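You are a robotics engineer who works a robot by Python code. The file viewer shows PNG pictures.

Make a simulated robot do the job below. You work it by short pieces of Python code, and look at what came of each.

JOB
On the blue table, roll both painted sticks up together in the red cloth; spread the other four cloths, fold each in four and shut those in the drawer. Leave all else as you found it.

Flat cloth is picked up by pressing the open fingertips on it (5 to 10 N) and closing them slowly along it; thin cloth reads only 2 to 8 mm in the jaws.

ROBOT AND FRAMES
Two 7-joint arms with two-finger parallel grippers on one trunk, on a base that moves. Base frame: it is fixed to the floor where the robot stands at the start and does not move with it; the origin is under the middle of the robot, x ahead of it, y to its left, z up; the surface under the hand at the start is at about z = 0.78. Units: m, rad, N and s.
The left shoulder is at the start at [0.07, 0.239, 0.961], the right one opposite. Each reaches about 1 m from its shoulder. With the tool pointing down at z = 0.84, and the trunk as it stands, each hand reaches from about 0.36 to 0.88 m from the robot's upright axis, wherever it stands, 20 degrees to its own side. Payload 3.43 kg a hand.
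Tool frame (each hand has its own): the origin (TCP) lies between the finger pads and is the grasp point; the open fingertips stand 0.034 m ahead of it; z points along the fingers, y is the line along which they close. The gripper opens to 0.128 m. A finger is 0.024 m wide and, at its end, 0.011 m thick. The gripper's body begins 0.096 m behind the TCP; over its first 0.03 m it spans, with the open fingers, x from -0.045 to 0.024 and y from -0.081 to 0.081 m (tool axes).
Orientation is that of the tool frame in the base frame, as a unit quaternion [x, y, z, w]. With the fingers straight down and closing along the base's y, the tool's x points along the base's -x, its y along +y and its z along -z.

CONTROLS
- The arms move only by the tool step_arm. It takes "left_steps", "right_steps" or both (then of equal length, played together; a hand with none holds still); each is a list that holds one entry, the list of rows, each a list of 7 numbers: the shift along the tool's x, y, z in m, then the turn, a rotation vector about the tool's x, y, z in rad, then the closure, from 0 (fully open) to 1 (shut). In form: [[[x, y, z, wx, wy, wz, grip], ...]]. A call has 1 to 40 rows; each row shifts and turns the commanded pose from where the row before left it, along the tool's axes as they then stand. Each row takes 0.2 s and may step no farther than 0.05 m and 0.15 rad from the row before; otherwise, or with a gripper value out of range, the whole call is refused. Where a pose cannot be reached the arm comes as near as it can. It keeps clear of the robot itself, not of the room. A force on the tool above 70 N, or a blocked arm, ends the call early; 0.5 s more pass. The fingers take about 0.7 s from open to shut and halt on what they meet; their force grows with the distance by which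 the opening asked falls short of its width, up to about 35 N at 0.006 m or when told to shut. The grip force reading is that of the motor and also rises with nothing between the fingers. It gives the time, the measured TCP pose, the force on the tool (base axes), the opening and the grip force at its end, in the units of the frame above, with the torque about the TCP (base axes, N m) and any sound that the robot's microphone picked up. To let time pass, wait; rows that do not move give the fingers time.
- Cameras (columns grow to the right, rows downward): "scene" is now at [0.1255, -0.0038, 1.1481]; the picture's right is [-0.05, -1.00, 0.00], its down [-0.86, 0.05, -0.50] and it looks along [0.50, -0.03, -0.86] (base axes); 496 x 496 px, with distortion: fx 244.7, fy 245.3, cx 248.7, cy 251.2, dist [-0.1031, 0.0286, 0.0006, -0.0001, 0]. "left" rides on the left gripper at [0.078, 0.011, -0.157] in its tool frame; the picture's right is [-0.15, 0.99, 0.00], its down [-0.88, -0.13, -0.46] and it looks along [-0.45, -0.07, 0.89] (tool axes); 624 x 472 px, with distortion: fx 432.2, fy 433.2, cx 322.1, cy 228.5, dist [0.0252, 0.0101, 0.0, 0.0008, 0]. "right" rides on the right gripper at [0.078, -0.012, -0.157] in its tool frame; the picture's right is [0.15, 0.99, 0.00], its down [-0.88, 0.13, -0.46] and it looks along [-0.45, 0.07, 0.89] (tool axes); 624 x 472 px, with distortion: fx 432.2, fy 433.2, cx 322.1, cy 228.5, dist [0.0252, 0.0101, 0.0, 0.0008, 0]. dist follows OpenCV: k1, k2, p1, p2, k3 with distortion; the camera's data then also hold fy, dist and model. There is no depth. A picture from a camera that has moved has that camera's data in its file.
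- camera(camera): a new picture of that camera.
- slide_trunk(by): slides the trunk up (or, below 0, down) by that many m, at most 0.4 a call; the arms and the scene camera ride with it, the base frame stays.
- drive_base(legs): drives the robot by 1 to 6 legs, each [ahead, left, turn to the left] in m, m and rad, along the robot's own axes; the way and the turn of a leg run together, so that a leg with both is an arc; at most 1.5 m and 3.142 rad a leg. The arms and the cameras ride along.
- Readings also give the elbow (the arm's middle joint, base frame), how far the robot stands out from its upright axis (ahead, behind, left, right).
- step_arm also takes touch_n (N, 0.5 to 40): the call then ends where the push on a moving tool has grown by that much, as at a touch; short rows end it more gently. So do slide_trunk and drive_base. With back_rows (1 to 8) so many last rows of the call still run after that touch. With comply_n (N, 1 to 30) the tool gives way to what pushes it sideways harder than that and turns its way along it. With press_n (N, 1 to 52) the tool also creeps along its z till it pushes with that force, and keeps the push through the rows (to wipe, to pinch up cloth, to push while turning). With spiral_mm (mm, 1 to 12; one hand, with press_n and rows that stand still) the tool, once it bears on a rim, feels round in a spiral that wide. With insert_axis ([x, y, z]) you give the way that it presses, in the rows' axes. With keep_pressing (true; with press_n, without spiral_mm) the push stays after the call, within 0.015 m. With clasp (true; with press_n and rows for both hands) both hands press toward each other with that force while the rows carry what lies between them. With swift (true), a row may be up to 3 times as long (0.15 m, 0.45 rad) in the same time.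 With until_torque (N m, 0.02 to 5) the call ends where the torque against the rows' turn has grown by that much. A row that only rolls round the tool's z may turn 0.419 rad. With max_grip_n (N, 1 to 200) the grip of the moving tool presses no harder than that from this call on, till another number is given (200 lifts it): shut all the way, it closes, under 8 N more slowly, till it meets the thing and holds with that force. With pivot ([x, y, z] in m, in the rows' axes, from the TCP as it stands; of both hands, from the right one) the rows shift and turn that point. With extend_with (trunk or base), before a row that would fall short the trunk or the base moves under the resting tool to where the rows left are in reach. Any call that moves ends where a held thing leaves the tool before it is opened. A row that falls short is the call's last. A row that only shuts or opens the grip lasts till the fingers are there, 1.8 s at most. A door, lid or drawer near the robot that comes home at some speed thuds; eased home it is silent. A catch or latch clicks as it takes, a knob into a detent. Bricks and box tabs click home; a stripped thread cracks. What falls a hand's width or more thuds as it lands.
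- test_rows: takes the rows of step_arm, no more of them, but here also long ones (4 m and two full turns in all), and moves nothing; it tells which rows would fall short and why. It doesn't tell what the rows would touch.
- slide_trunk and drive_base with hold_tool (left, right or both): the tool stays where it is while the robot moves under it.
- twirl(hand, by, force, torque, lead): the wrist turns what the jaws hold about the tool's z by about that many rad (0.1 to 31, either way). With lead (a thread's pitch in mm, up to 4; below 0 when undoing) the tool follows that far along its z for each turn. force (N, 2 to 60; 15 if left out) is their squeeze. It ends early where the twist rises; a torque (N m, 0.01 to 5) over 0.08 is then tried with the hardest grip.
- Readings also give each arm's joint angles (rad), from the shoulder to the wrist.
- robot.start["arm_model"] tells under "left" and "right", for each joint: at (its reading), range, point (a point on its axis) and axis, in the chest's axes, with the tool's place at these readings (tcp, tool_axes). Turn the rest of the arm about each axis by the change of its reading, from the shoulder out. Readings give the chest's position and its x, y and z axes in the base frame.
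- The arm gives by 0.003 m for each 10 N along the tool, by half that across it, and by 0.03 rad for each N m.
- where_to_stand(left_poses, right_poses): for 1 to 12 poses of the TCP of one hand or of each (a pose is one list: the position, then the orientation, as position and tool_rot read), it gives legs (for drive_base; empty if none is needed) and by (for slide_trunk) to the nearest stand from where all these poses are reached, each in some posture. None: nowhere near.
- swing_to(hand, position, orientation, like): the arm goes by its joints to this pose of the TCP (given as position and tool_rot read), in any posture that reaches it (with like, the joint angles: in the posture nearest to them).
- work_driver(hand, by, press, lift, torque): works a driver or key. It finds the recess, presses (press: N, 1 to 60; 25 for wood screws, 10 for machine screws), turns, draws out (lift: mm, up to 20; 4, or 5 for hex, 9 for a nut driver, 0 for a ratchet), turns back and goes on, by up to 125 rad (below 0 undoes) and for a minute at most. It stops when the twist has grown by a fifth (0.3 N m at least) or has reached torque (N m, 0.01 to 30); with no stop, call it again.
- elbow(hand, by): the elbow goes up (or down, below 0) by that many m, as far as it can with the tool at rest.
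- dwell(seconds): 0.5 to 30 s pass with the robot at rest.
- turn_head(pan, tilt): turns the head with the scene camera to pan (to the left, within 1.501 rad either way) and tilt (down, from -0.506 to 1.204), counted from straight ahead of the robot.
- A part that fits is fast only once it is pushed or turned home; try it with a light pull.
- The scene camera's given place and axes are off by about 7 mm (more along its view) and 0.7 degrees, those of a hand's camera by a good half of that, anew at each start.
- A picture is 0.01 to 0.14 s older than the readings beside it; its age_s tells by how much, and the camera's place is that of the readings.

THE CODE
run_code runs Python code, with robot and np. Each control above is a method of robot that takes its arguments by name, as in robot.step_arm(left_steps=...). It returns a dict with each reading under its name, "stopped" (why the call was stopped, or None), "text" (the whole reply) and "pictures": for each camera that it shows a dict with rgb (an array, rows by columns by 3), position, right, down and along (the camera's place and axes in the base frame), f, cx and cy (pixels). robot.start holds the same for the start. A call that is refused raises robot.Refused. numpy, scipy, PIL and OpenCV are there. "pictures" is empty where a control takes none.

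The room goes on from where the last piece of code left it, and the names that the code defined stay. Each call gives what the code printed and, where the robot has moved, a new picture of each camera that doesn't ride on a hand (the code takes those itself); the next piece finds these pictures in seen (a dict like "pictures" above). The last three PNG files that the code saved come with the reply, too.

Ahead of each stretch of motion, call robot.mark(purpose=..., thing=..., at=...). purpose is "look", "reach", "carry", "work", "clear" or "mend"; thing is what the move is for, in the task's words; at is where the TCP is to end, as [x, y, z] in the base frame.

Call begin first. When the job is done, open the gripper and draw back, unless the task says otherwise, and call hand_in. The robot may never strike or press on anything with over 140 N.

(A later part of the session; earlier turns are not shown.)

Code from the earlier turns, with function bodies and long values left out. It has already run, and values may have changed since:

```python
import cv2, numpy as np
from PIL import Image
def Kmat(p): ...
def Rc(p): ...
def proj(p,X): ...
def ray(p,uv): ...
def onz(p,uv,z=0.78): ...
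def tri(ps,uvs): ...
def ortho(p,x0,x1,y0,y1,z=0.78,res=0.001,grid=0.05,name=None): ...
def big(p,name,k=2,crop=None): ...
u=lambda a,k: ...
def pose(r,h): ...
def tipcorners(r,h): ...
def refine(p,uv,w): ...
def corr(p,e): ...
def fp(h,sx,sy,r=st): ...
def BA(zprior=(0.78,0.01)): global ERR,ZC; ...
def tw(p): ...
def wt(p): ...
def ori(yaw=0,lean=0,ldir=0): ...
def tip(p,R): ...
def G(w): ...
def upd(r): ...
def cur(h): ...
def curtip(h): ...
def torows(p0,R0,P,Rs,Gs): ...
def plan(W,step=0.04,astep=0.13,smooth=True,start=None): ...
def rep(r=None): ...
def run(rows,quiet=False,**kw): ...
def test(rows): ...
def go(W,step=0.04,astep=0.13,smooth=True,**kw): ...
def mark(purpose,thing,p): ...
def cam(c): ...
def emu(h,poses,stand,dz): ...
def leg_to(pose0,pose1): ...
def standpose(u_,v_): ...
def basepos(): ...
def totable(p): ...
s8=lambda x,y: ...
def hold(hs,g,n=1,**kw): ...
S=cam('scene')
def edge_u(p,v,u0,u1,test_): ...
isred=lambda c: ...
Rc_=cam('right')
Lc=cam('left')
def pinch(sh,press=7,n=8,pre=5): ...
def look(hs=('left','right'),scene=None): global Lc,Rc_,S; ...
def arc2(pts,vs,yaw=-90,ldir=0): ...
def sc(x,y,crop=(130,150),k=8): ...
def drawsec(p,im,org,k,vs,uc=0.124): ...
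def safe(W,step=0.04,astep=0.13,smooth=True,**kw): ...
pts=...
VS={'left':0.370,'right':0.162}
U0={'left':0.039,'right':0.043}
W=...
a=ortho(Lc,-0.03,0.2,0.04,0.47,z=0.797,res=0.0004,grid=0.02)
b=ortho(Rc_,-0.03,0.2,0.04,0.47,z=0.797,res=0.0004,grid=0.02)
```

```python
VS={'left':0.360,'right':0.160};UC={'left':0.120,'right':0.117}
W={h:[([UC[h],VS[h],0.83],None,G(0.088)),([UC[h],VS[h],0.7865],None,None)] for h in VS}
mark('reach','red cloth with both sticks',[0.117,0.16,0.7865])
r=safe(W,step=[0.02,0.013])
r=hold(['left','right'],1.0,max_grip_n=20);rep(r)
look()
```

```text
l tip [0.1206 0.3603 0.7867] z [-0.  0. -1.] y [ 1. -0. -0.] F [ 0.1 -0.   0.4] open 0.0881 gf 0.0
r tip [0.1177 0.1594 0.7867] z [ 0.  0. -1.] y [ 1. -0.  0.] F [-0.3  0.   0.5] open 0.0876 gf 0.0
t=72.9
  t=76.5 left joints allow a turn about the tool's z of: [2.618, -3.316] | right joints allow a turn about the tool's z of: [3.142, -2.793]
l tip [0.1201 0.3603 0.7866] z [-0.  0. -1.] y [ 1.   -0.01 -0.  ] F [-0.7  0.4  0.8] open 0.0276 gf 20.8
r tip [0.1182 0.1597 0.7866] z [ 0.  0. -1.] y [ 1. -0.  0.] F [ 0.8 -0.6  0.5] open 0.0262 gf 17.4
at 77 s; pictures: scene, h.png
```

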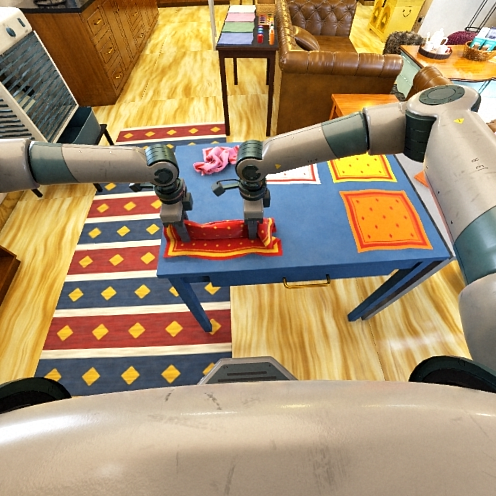

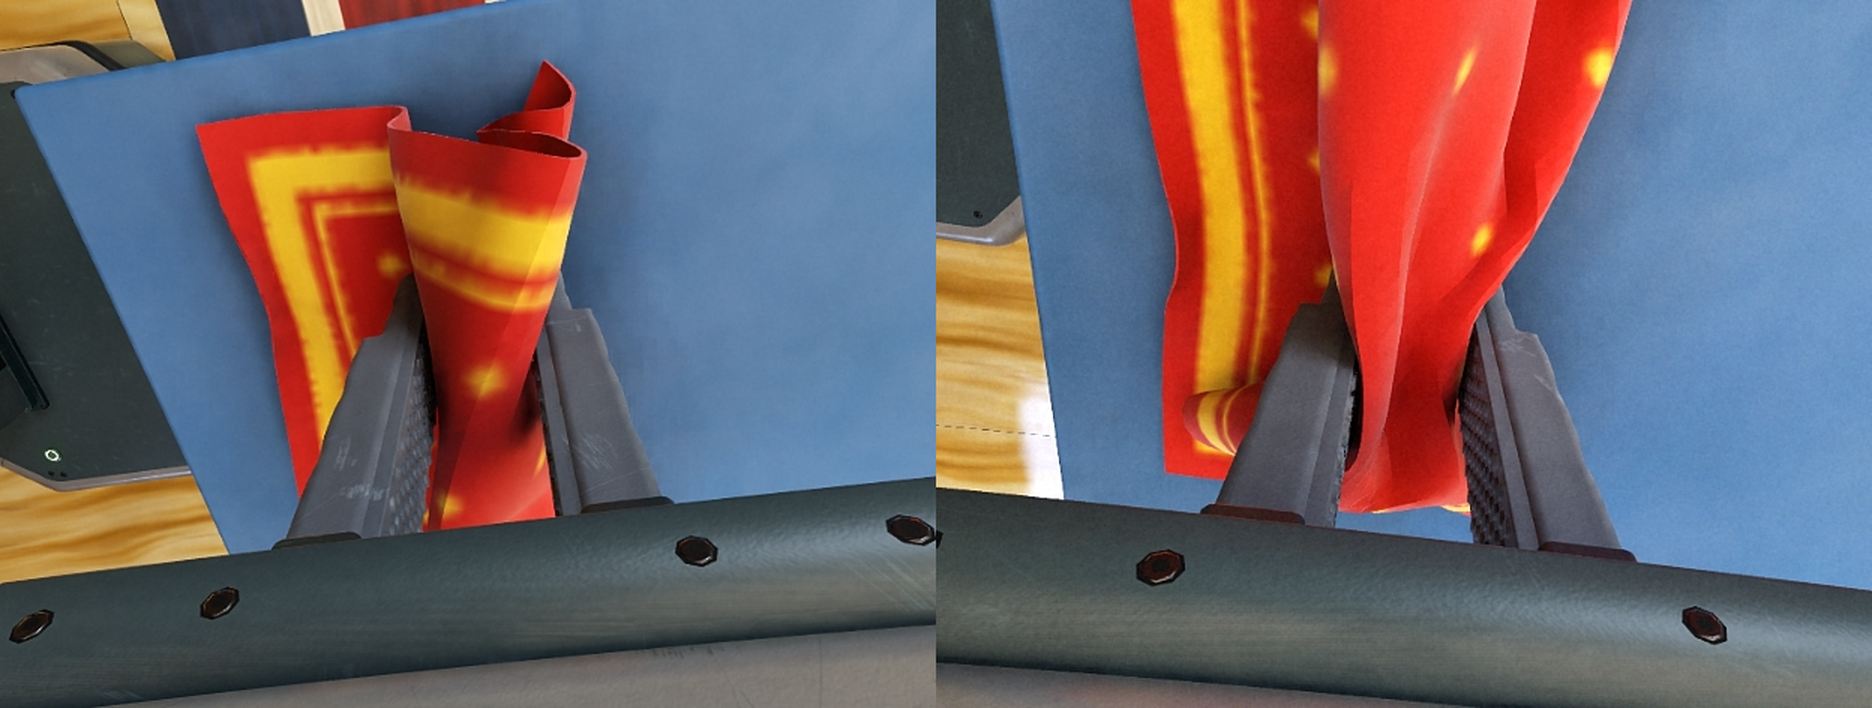

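```python
big(S,'s.png',10,(150,190,310,280))
big(Lc,'a.png',4,(120,20,440,380))
big(Rc_,'b.png',4,(130,0,480,380))
```

```text
at 77 s; pictures: s.png, a.png, b.png
```

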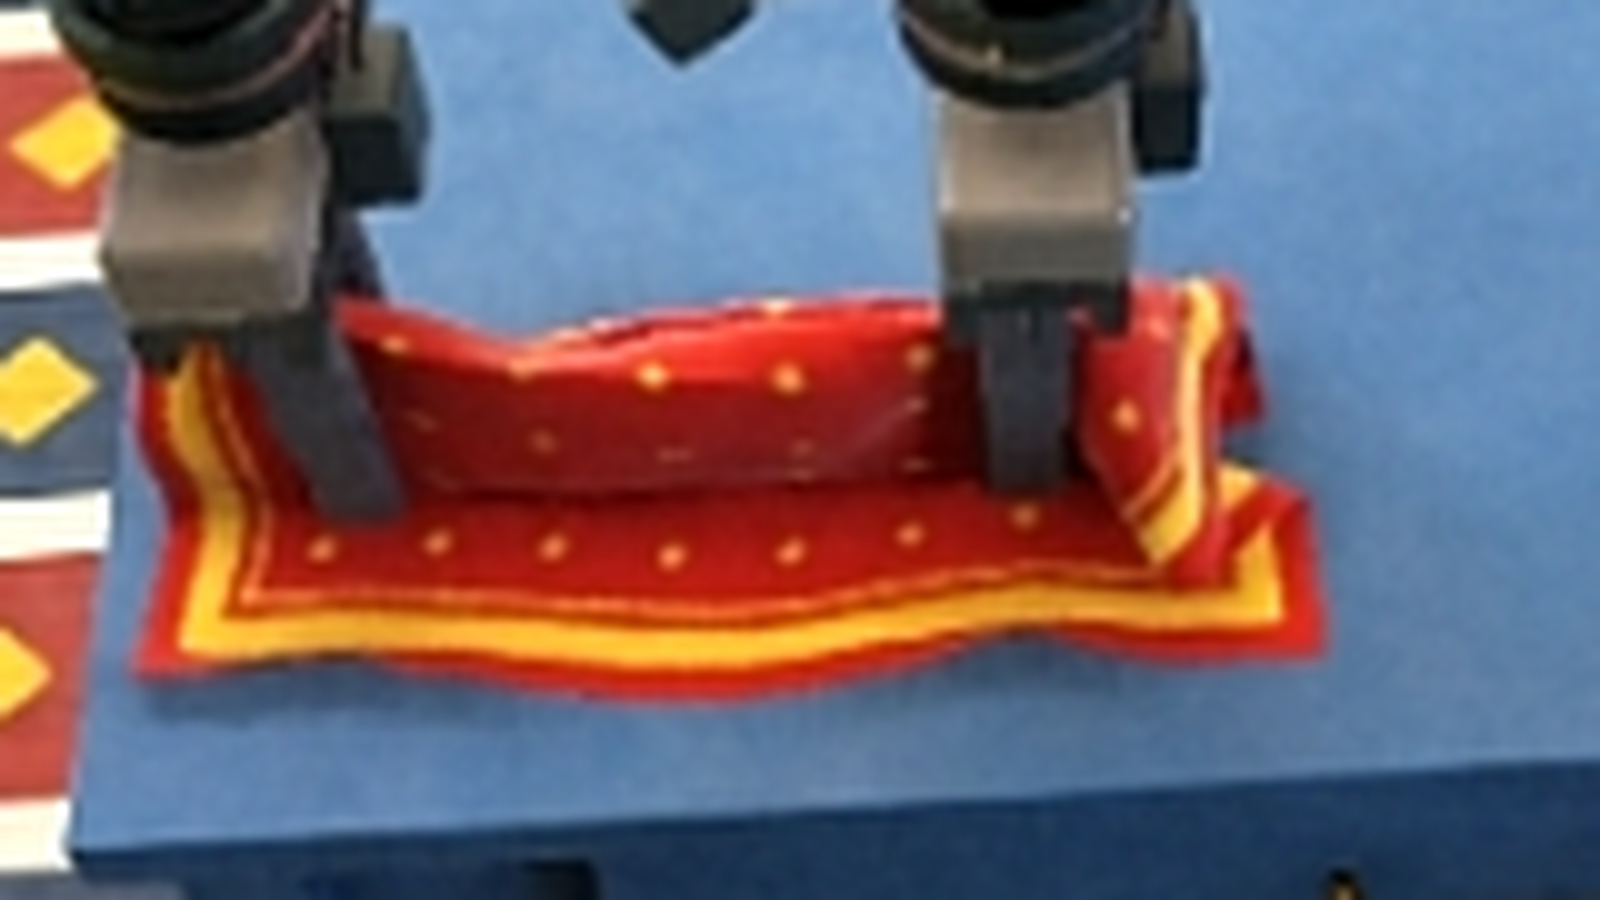

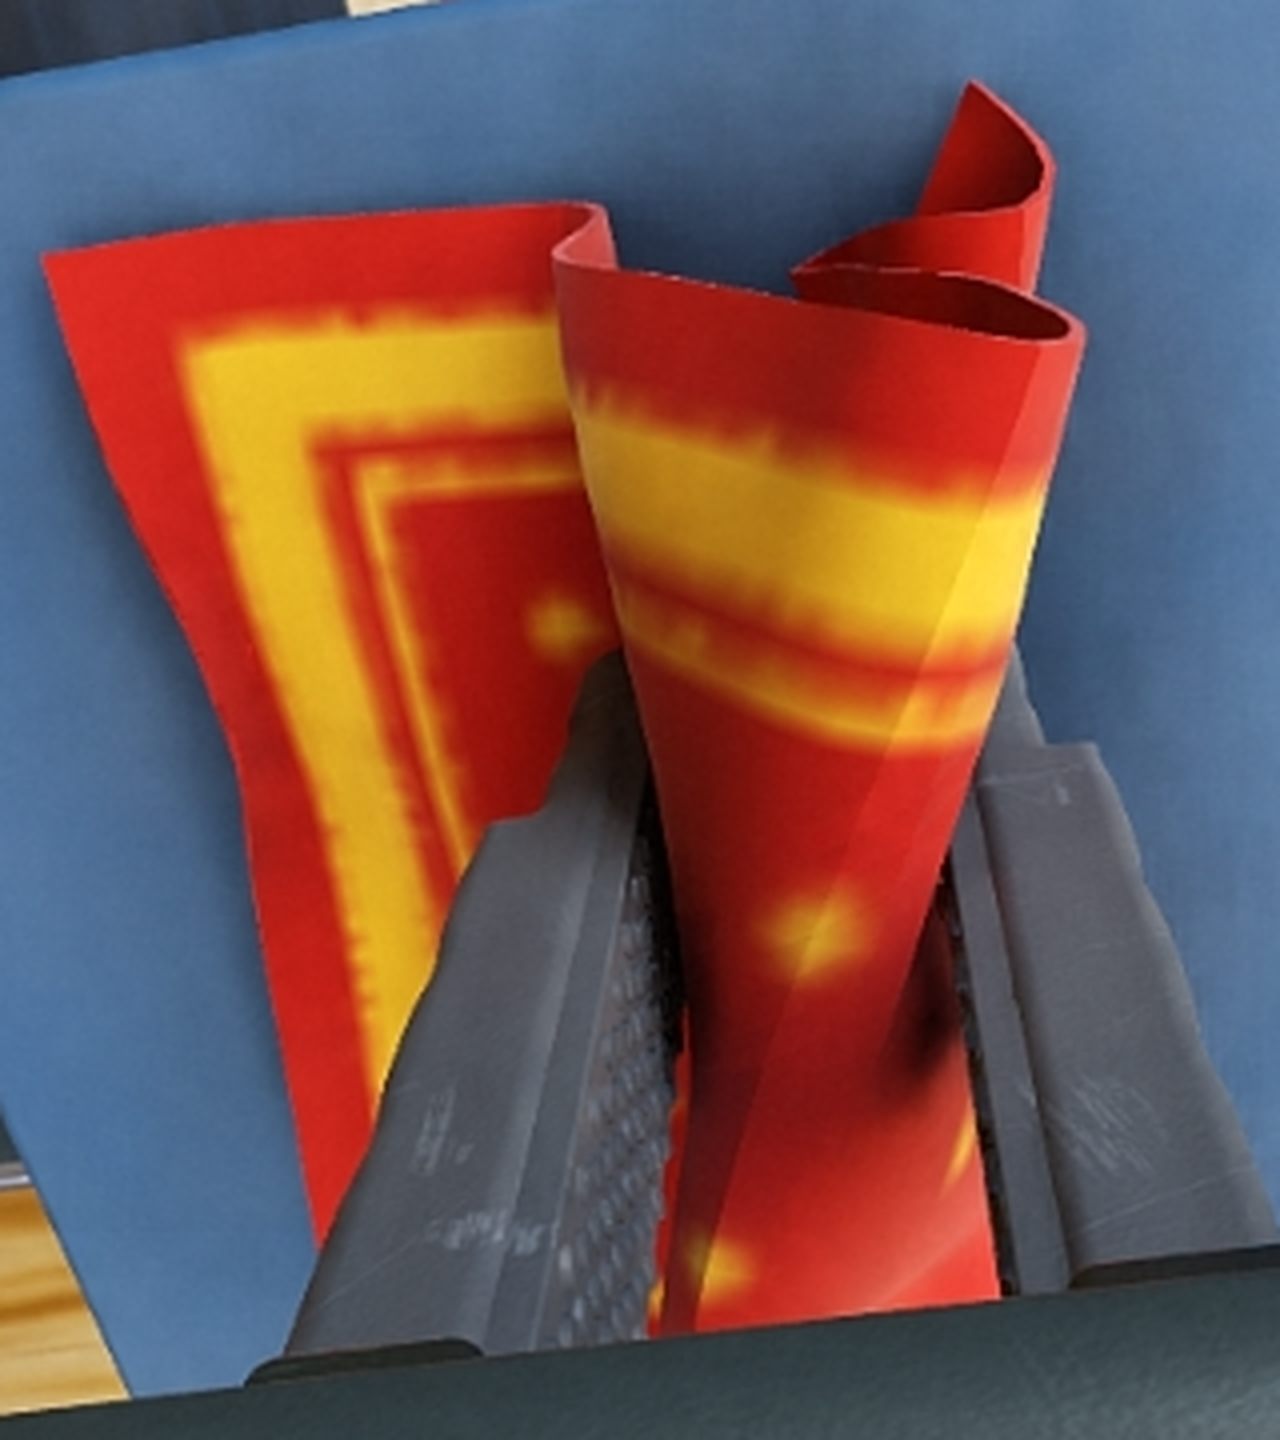

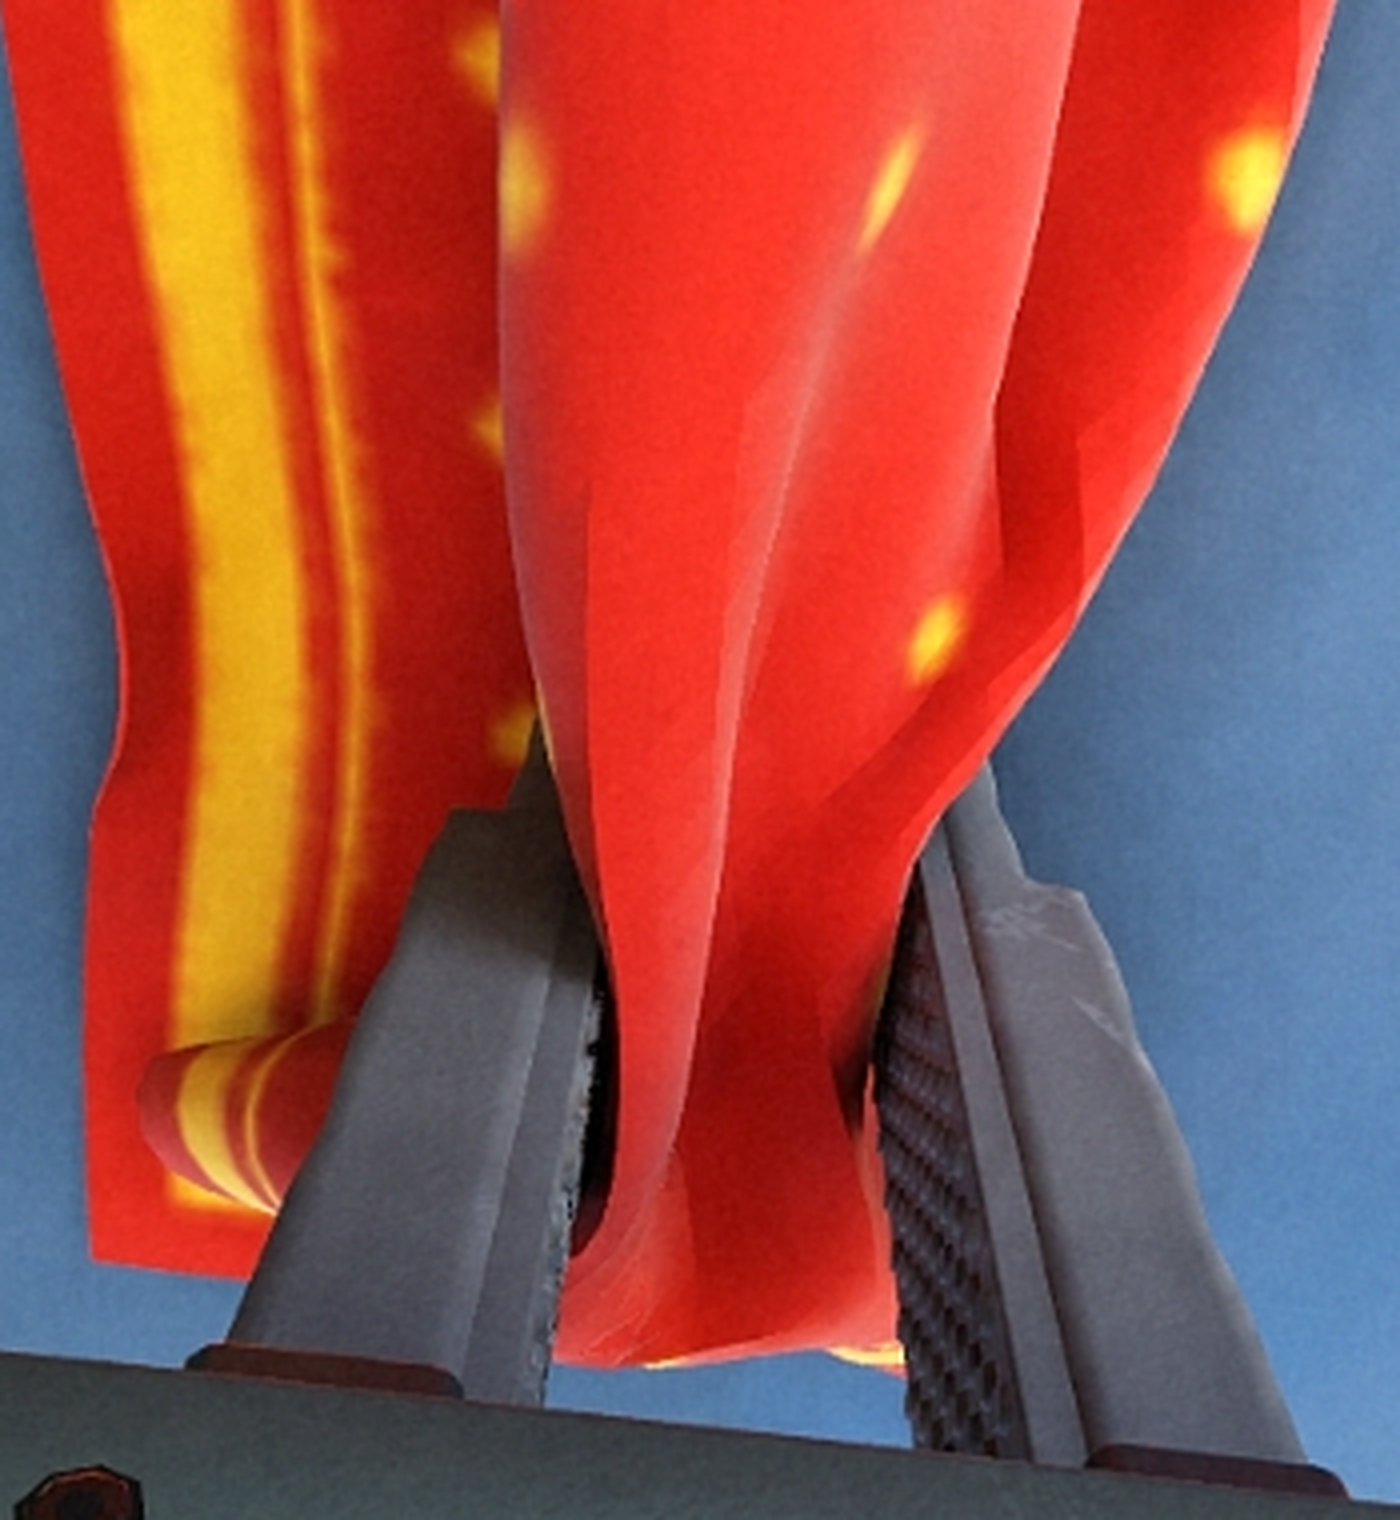

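```python
VS={'left':0.3603,'right':0.1597};DU={'left':0.001,'right':-0.001}
def both(pts,g=None,ldir=0): return {h:[([u_+DU[h],VS[h],z_],ori(-90,l_,ldir),g) for u_,z_,l_ in pts] for h in VS}
mark('work','red cloth with both sticks',[0.19,0.16,0.875])
r=safe(both([(0.121,0.81,0),(0.15,0.86,-15),(0.19,0.875,-35)]),step=[0.012,0.018,0.018],astep=0.1);look(scene=(130,150,330,290,8))
```

```text
l tip [0.191  0.3607 0.8742] z [ 0.57  0.01 -0.82] y [0.82 0.   0.57] F [-1.2 -0.3 -0.7] open 0.0276 gf 20.8
r tip [0.189  0.1604 0.8742] z [ 0.57  0.   -0.82] y [ 0.82 -0.    0.57] F [ 0.8 -1.1 -1.4] open 0.0262 gf 17.2
t=79.3
at 79 s; pictures: scene, h.png, s.png
```

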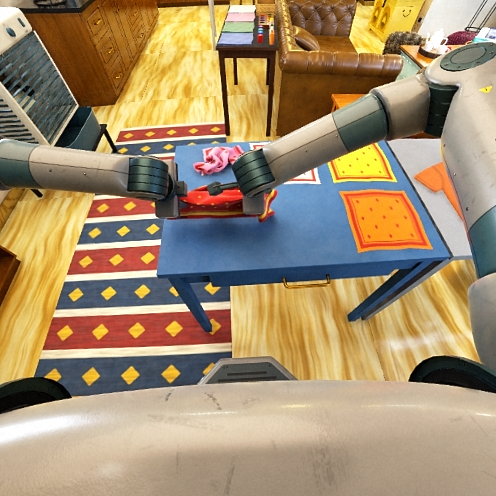

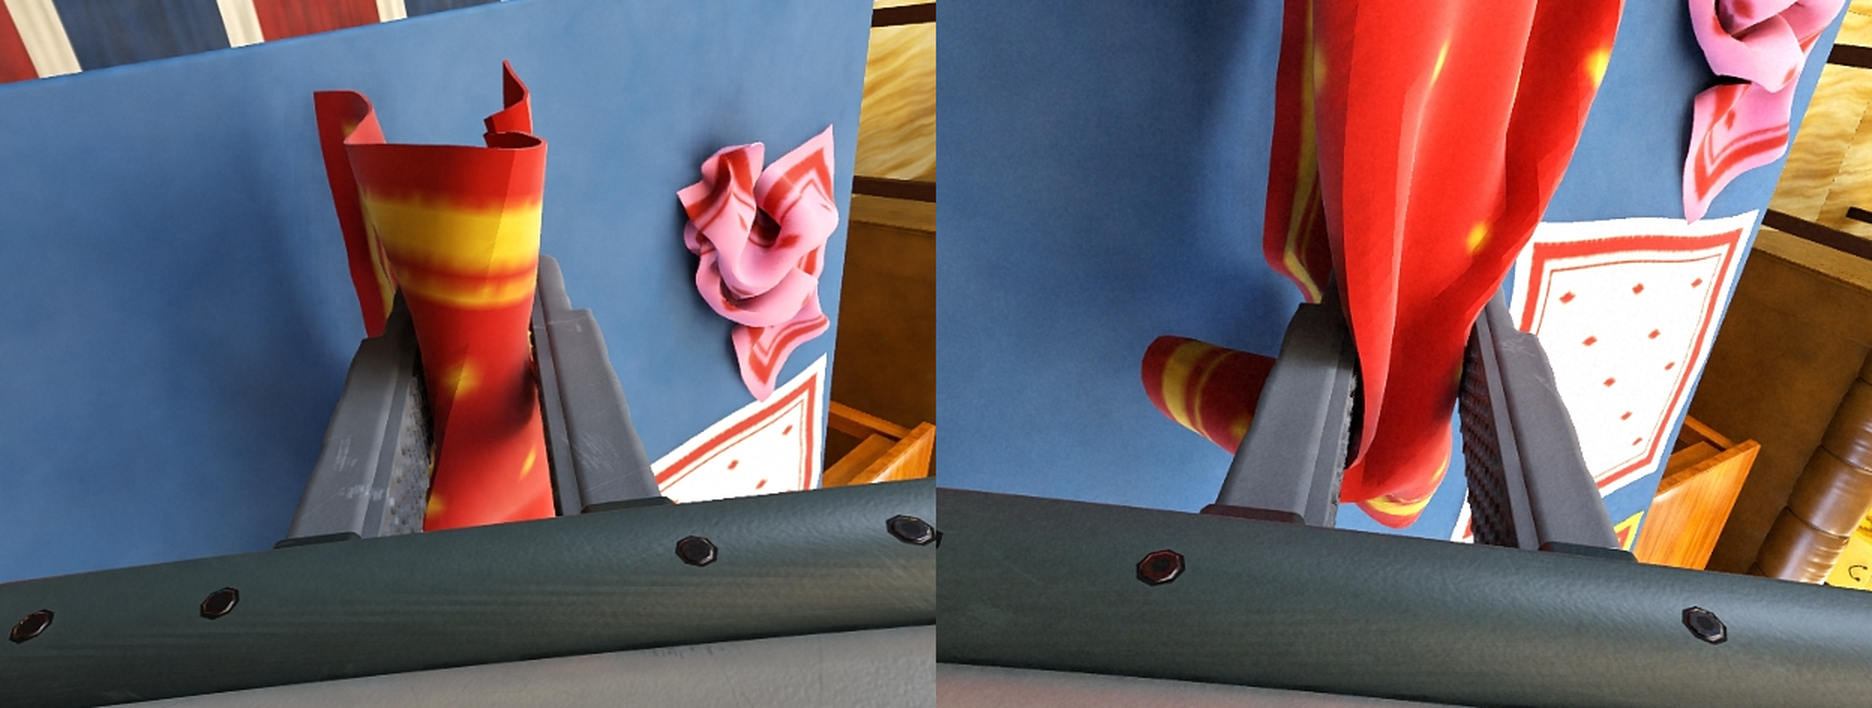

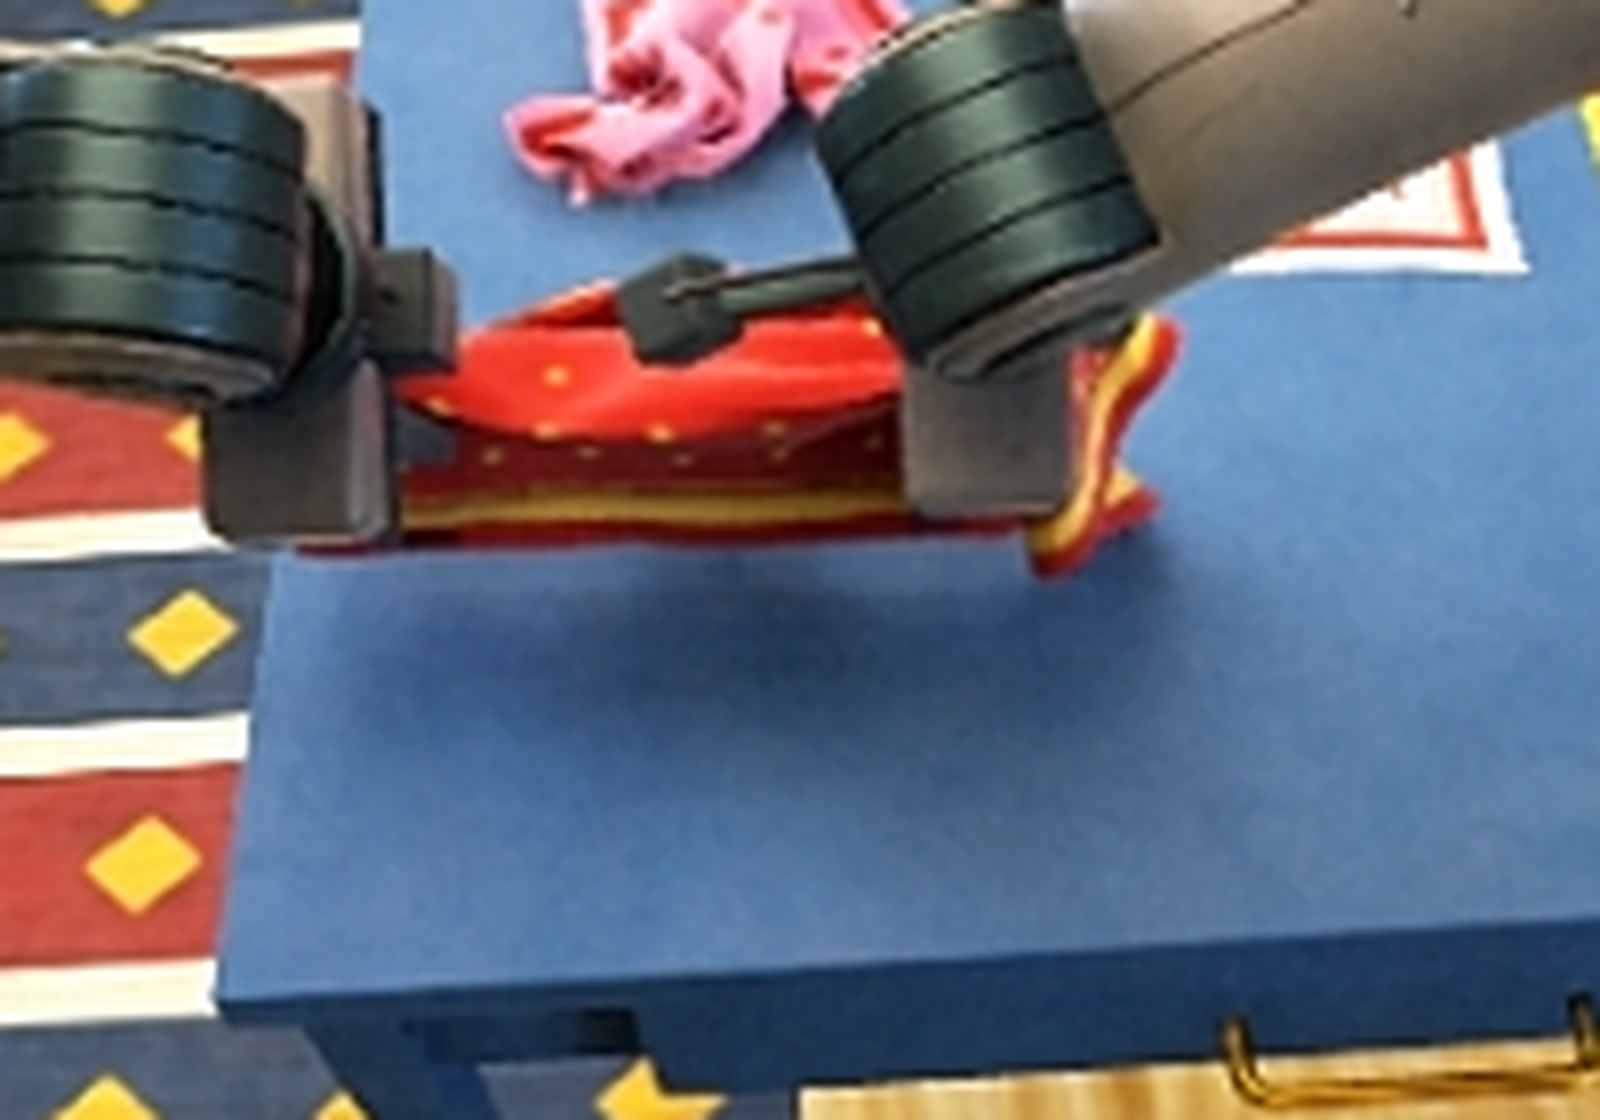

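```python
mark('work','red cloth with both sticks',[0.075,0.16,0.792])
r=safe(both([(0.186,0.848,-35),(0.162,0.834,-33),(0.13,0.818,-26),(0.10,0.803,-15),(0.075,0.792,0)]),step=[0.015,0.012,0.012,0.012,0.01],astep=0.1);look(scene=(130,170,330,290,8))
```

```text
l tip [0.0763 0.3593 0.7922] z [ 0.   -0.01 -1.  ] y [ 1. -0.  0.] F [-1.4 -0.4  0. ] open 0.0276 gf 20.5
r tip [0.0744 0.1589 0.7922] z [ 0. -0. -1.] y [1. 0. 0.] F [ 1.9  0.5 -0.4] open 0.0265 gf 17.5
t=82.9
at 83 s; pictures: scene, h.png, s.png
```

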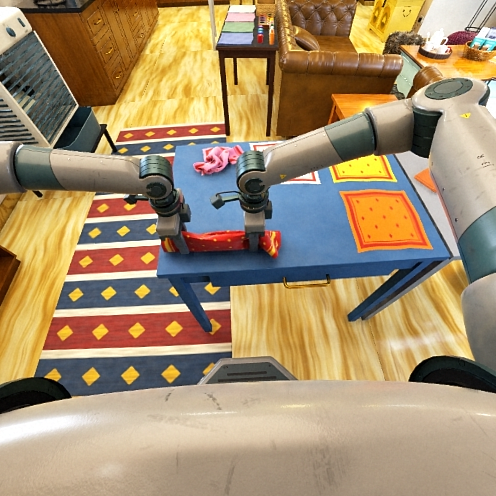

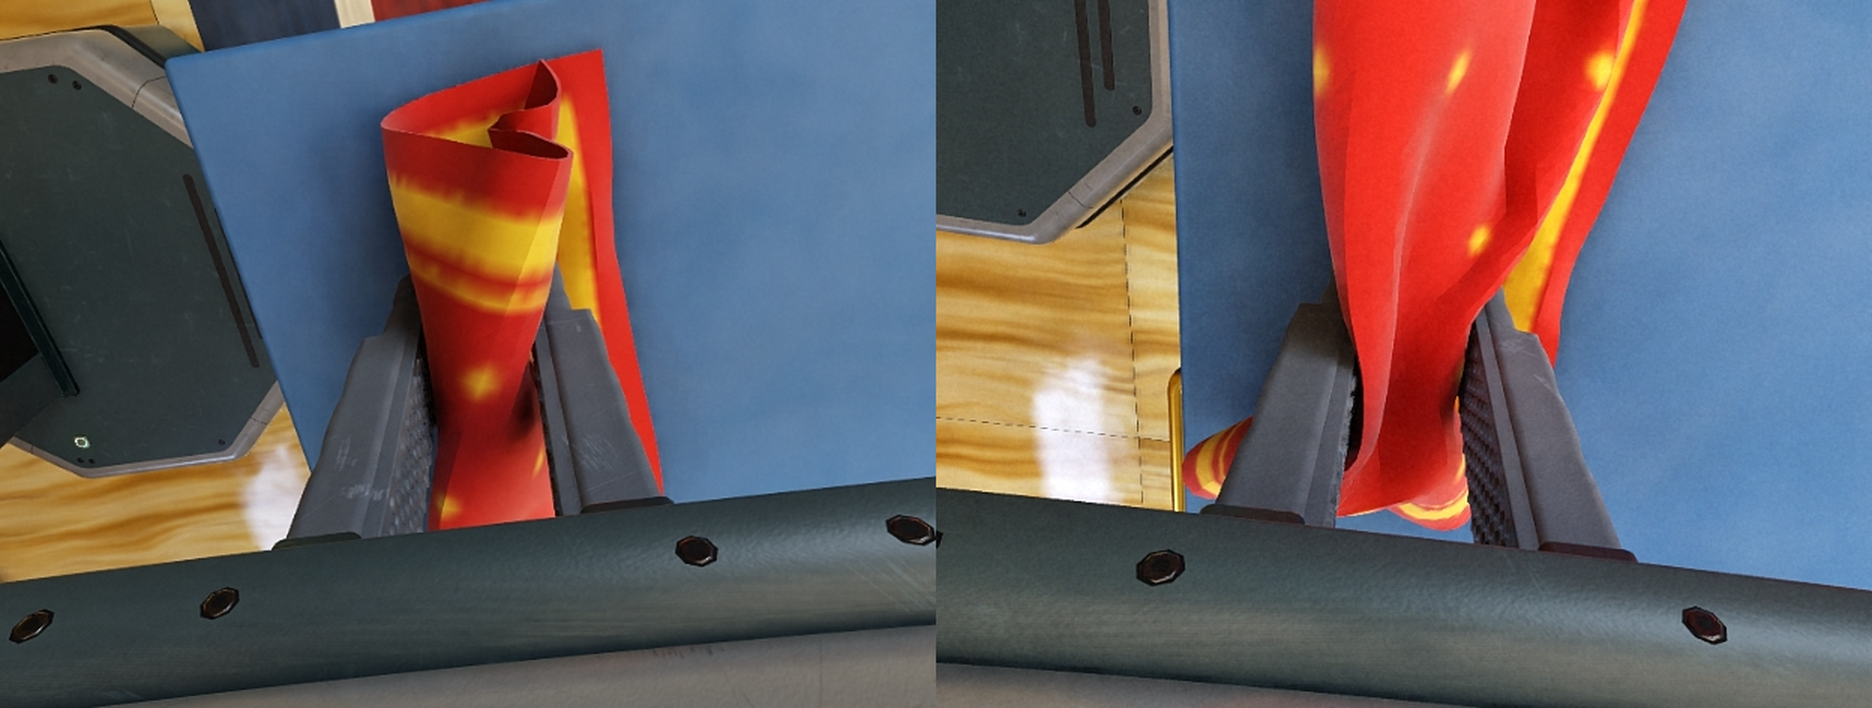

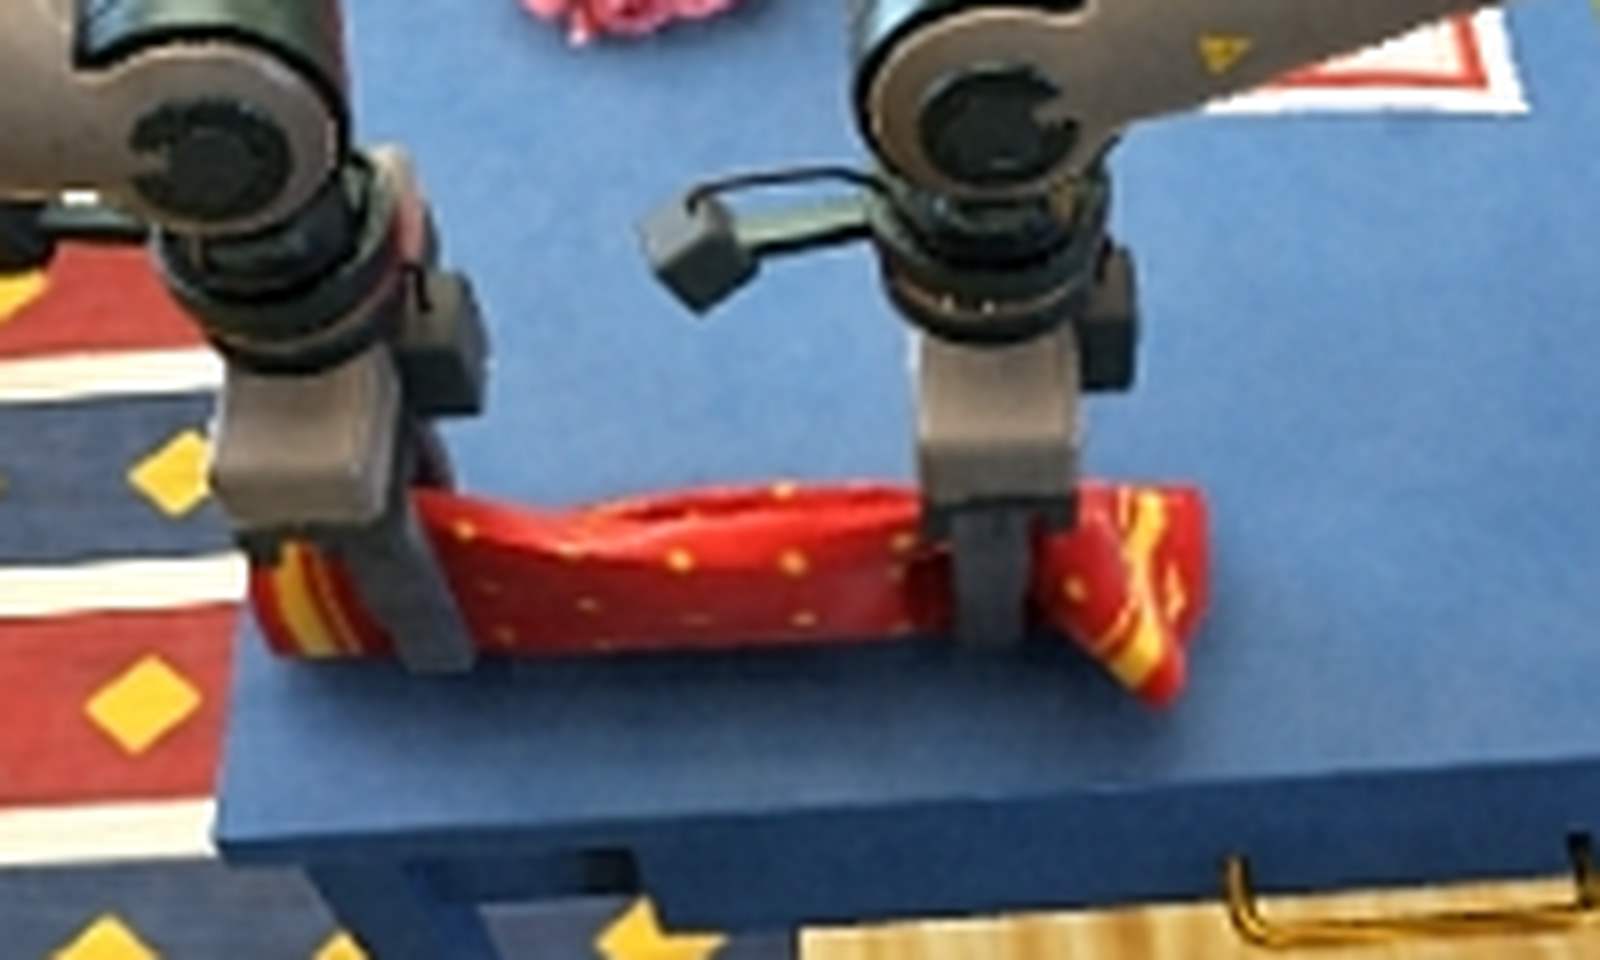

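```python
VS={'left':0.3595,'right':0.159}
mark('work','red cloth with both sticks',[0.078,0.16,0.795])
r=safe(both([(0.076,0.792,10),(0.079,0.7945,25)]),step=0.005,astep=0.08)
W={h:[([0.100,VS[h],0.805],None,G(0.072)),([0.108,VS[h],0.812],None,G(0.085)),([0.125,VS[h],0.86],ori(-90,12,0),None),([0.12,VS[h],0.88],ori(-90,0,0),None)] for h in VS}
mark('clear','red cloth with both sticks',[0.12,0.16,0.88])
r=safe(W,step=[0.003,0.005,0.018,0.02],astep=0.12,max_grip_n=200);look(scene=(130,170,330,290,8))
```

```text
l tip [0.0799 0.3597 0.7948] z [-0.42  0.   -0.91] y [ 0.91 -0.   -0.42] F [-0.8 -0.2  0.6] open 0.0276 gf 20.8
r tip [0.0778 0.1592 0.7944] z [-0.42 -0.01 -0.91] y [ 0.91  0.   -0.42] F [ 1.1  1.  -0.9] open 0.0265 gf 17.9
t=85.2
l tip [0.1207 0.3588 0.8794] z [ 0. -0. -1.] y [1.   0.01 0.  ] F [ 0.3  0.1 -0.2] open 0.0849 gf 0.1
r tip [0.1201 0.1589 0.8798] z [ 0.  0. -1.] y [ 1. -0.  0.] F [ 0.2 -0.2  0.4] open 0.0851 gf 0.1
t=89.5
at 89 s; pictures: scene, h.png, s.png
```

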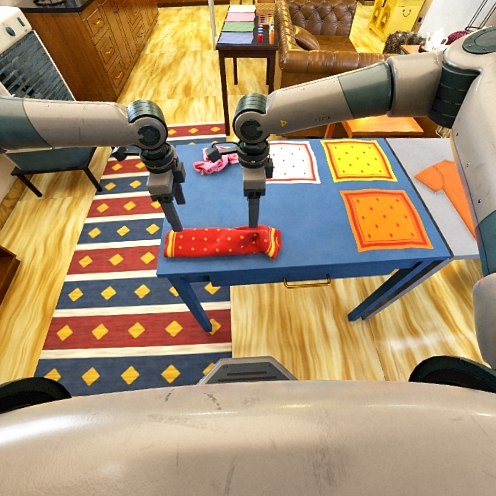

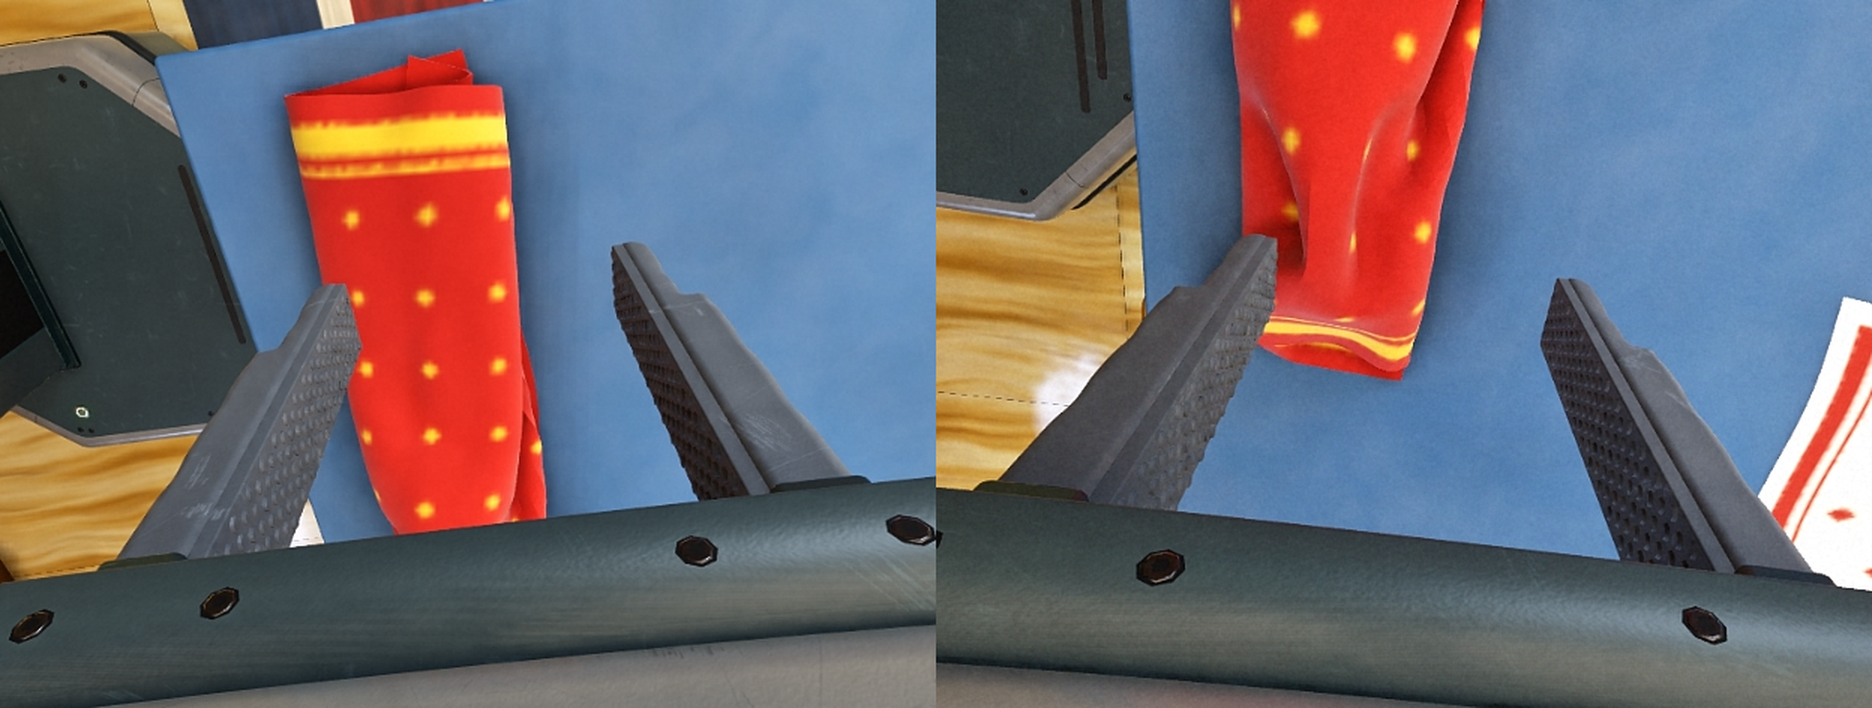

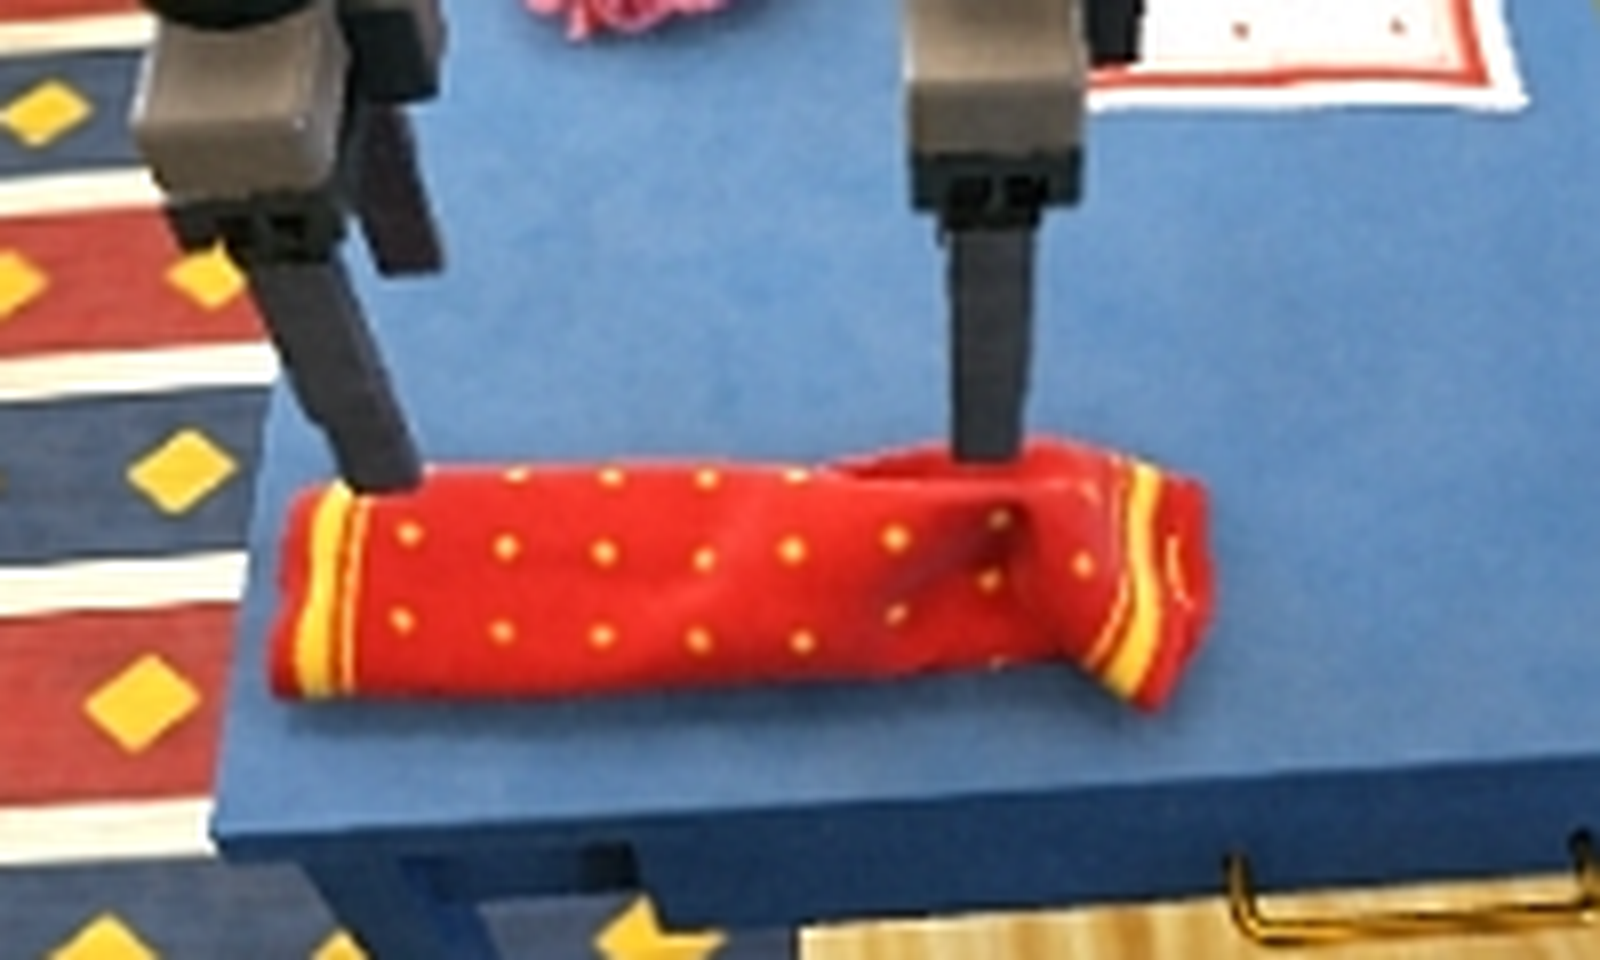

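```python
W={'left':[([0.105,0.45,0.87],ori(-90,30,90),G(0.11)),([0.085,0.475,0.805],ori(-90,58,90),0.0)]}
mark('look','red cloth with both sticks',[0.085,0.475,0.805])
r=safe(W,step=[0.035,0.03]);Lc=cam('left');big(Lc,'l.png');print(Lc['position'])
q=proj(Lc,[0.087,0.43,0.797])[0].astype(int);big(Lc,'a.png',6,(q[0]-110,q[1]-80,q[0]+110,q[1]+80))
Image.open('a.png').rotate(180).save('a.png')
```

```text
l tip [0.0852 0.4763 0.8059] z [-0.   -0.85 -0.53] y [ 1.   -0.01  0.  ] F [-1.2 -0.6  4.9] open 0.1267 gf 0.1
r tip [0.1199 0.1589 0.8798] z [-0.  0. -1.] y [ 1.  0. -0.] F [0.2 0.1 0.1] open 0.0851 gf 0.1
t=91.9
[0.09939145 0.68410065 0.84043272]
at 92 s; pictures: scene, l.png, a.png
```

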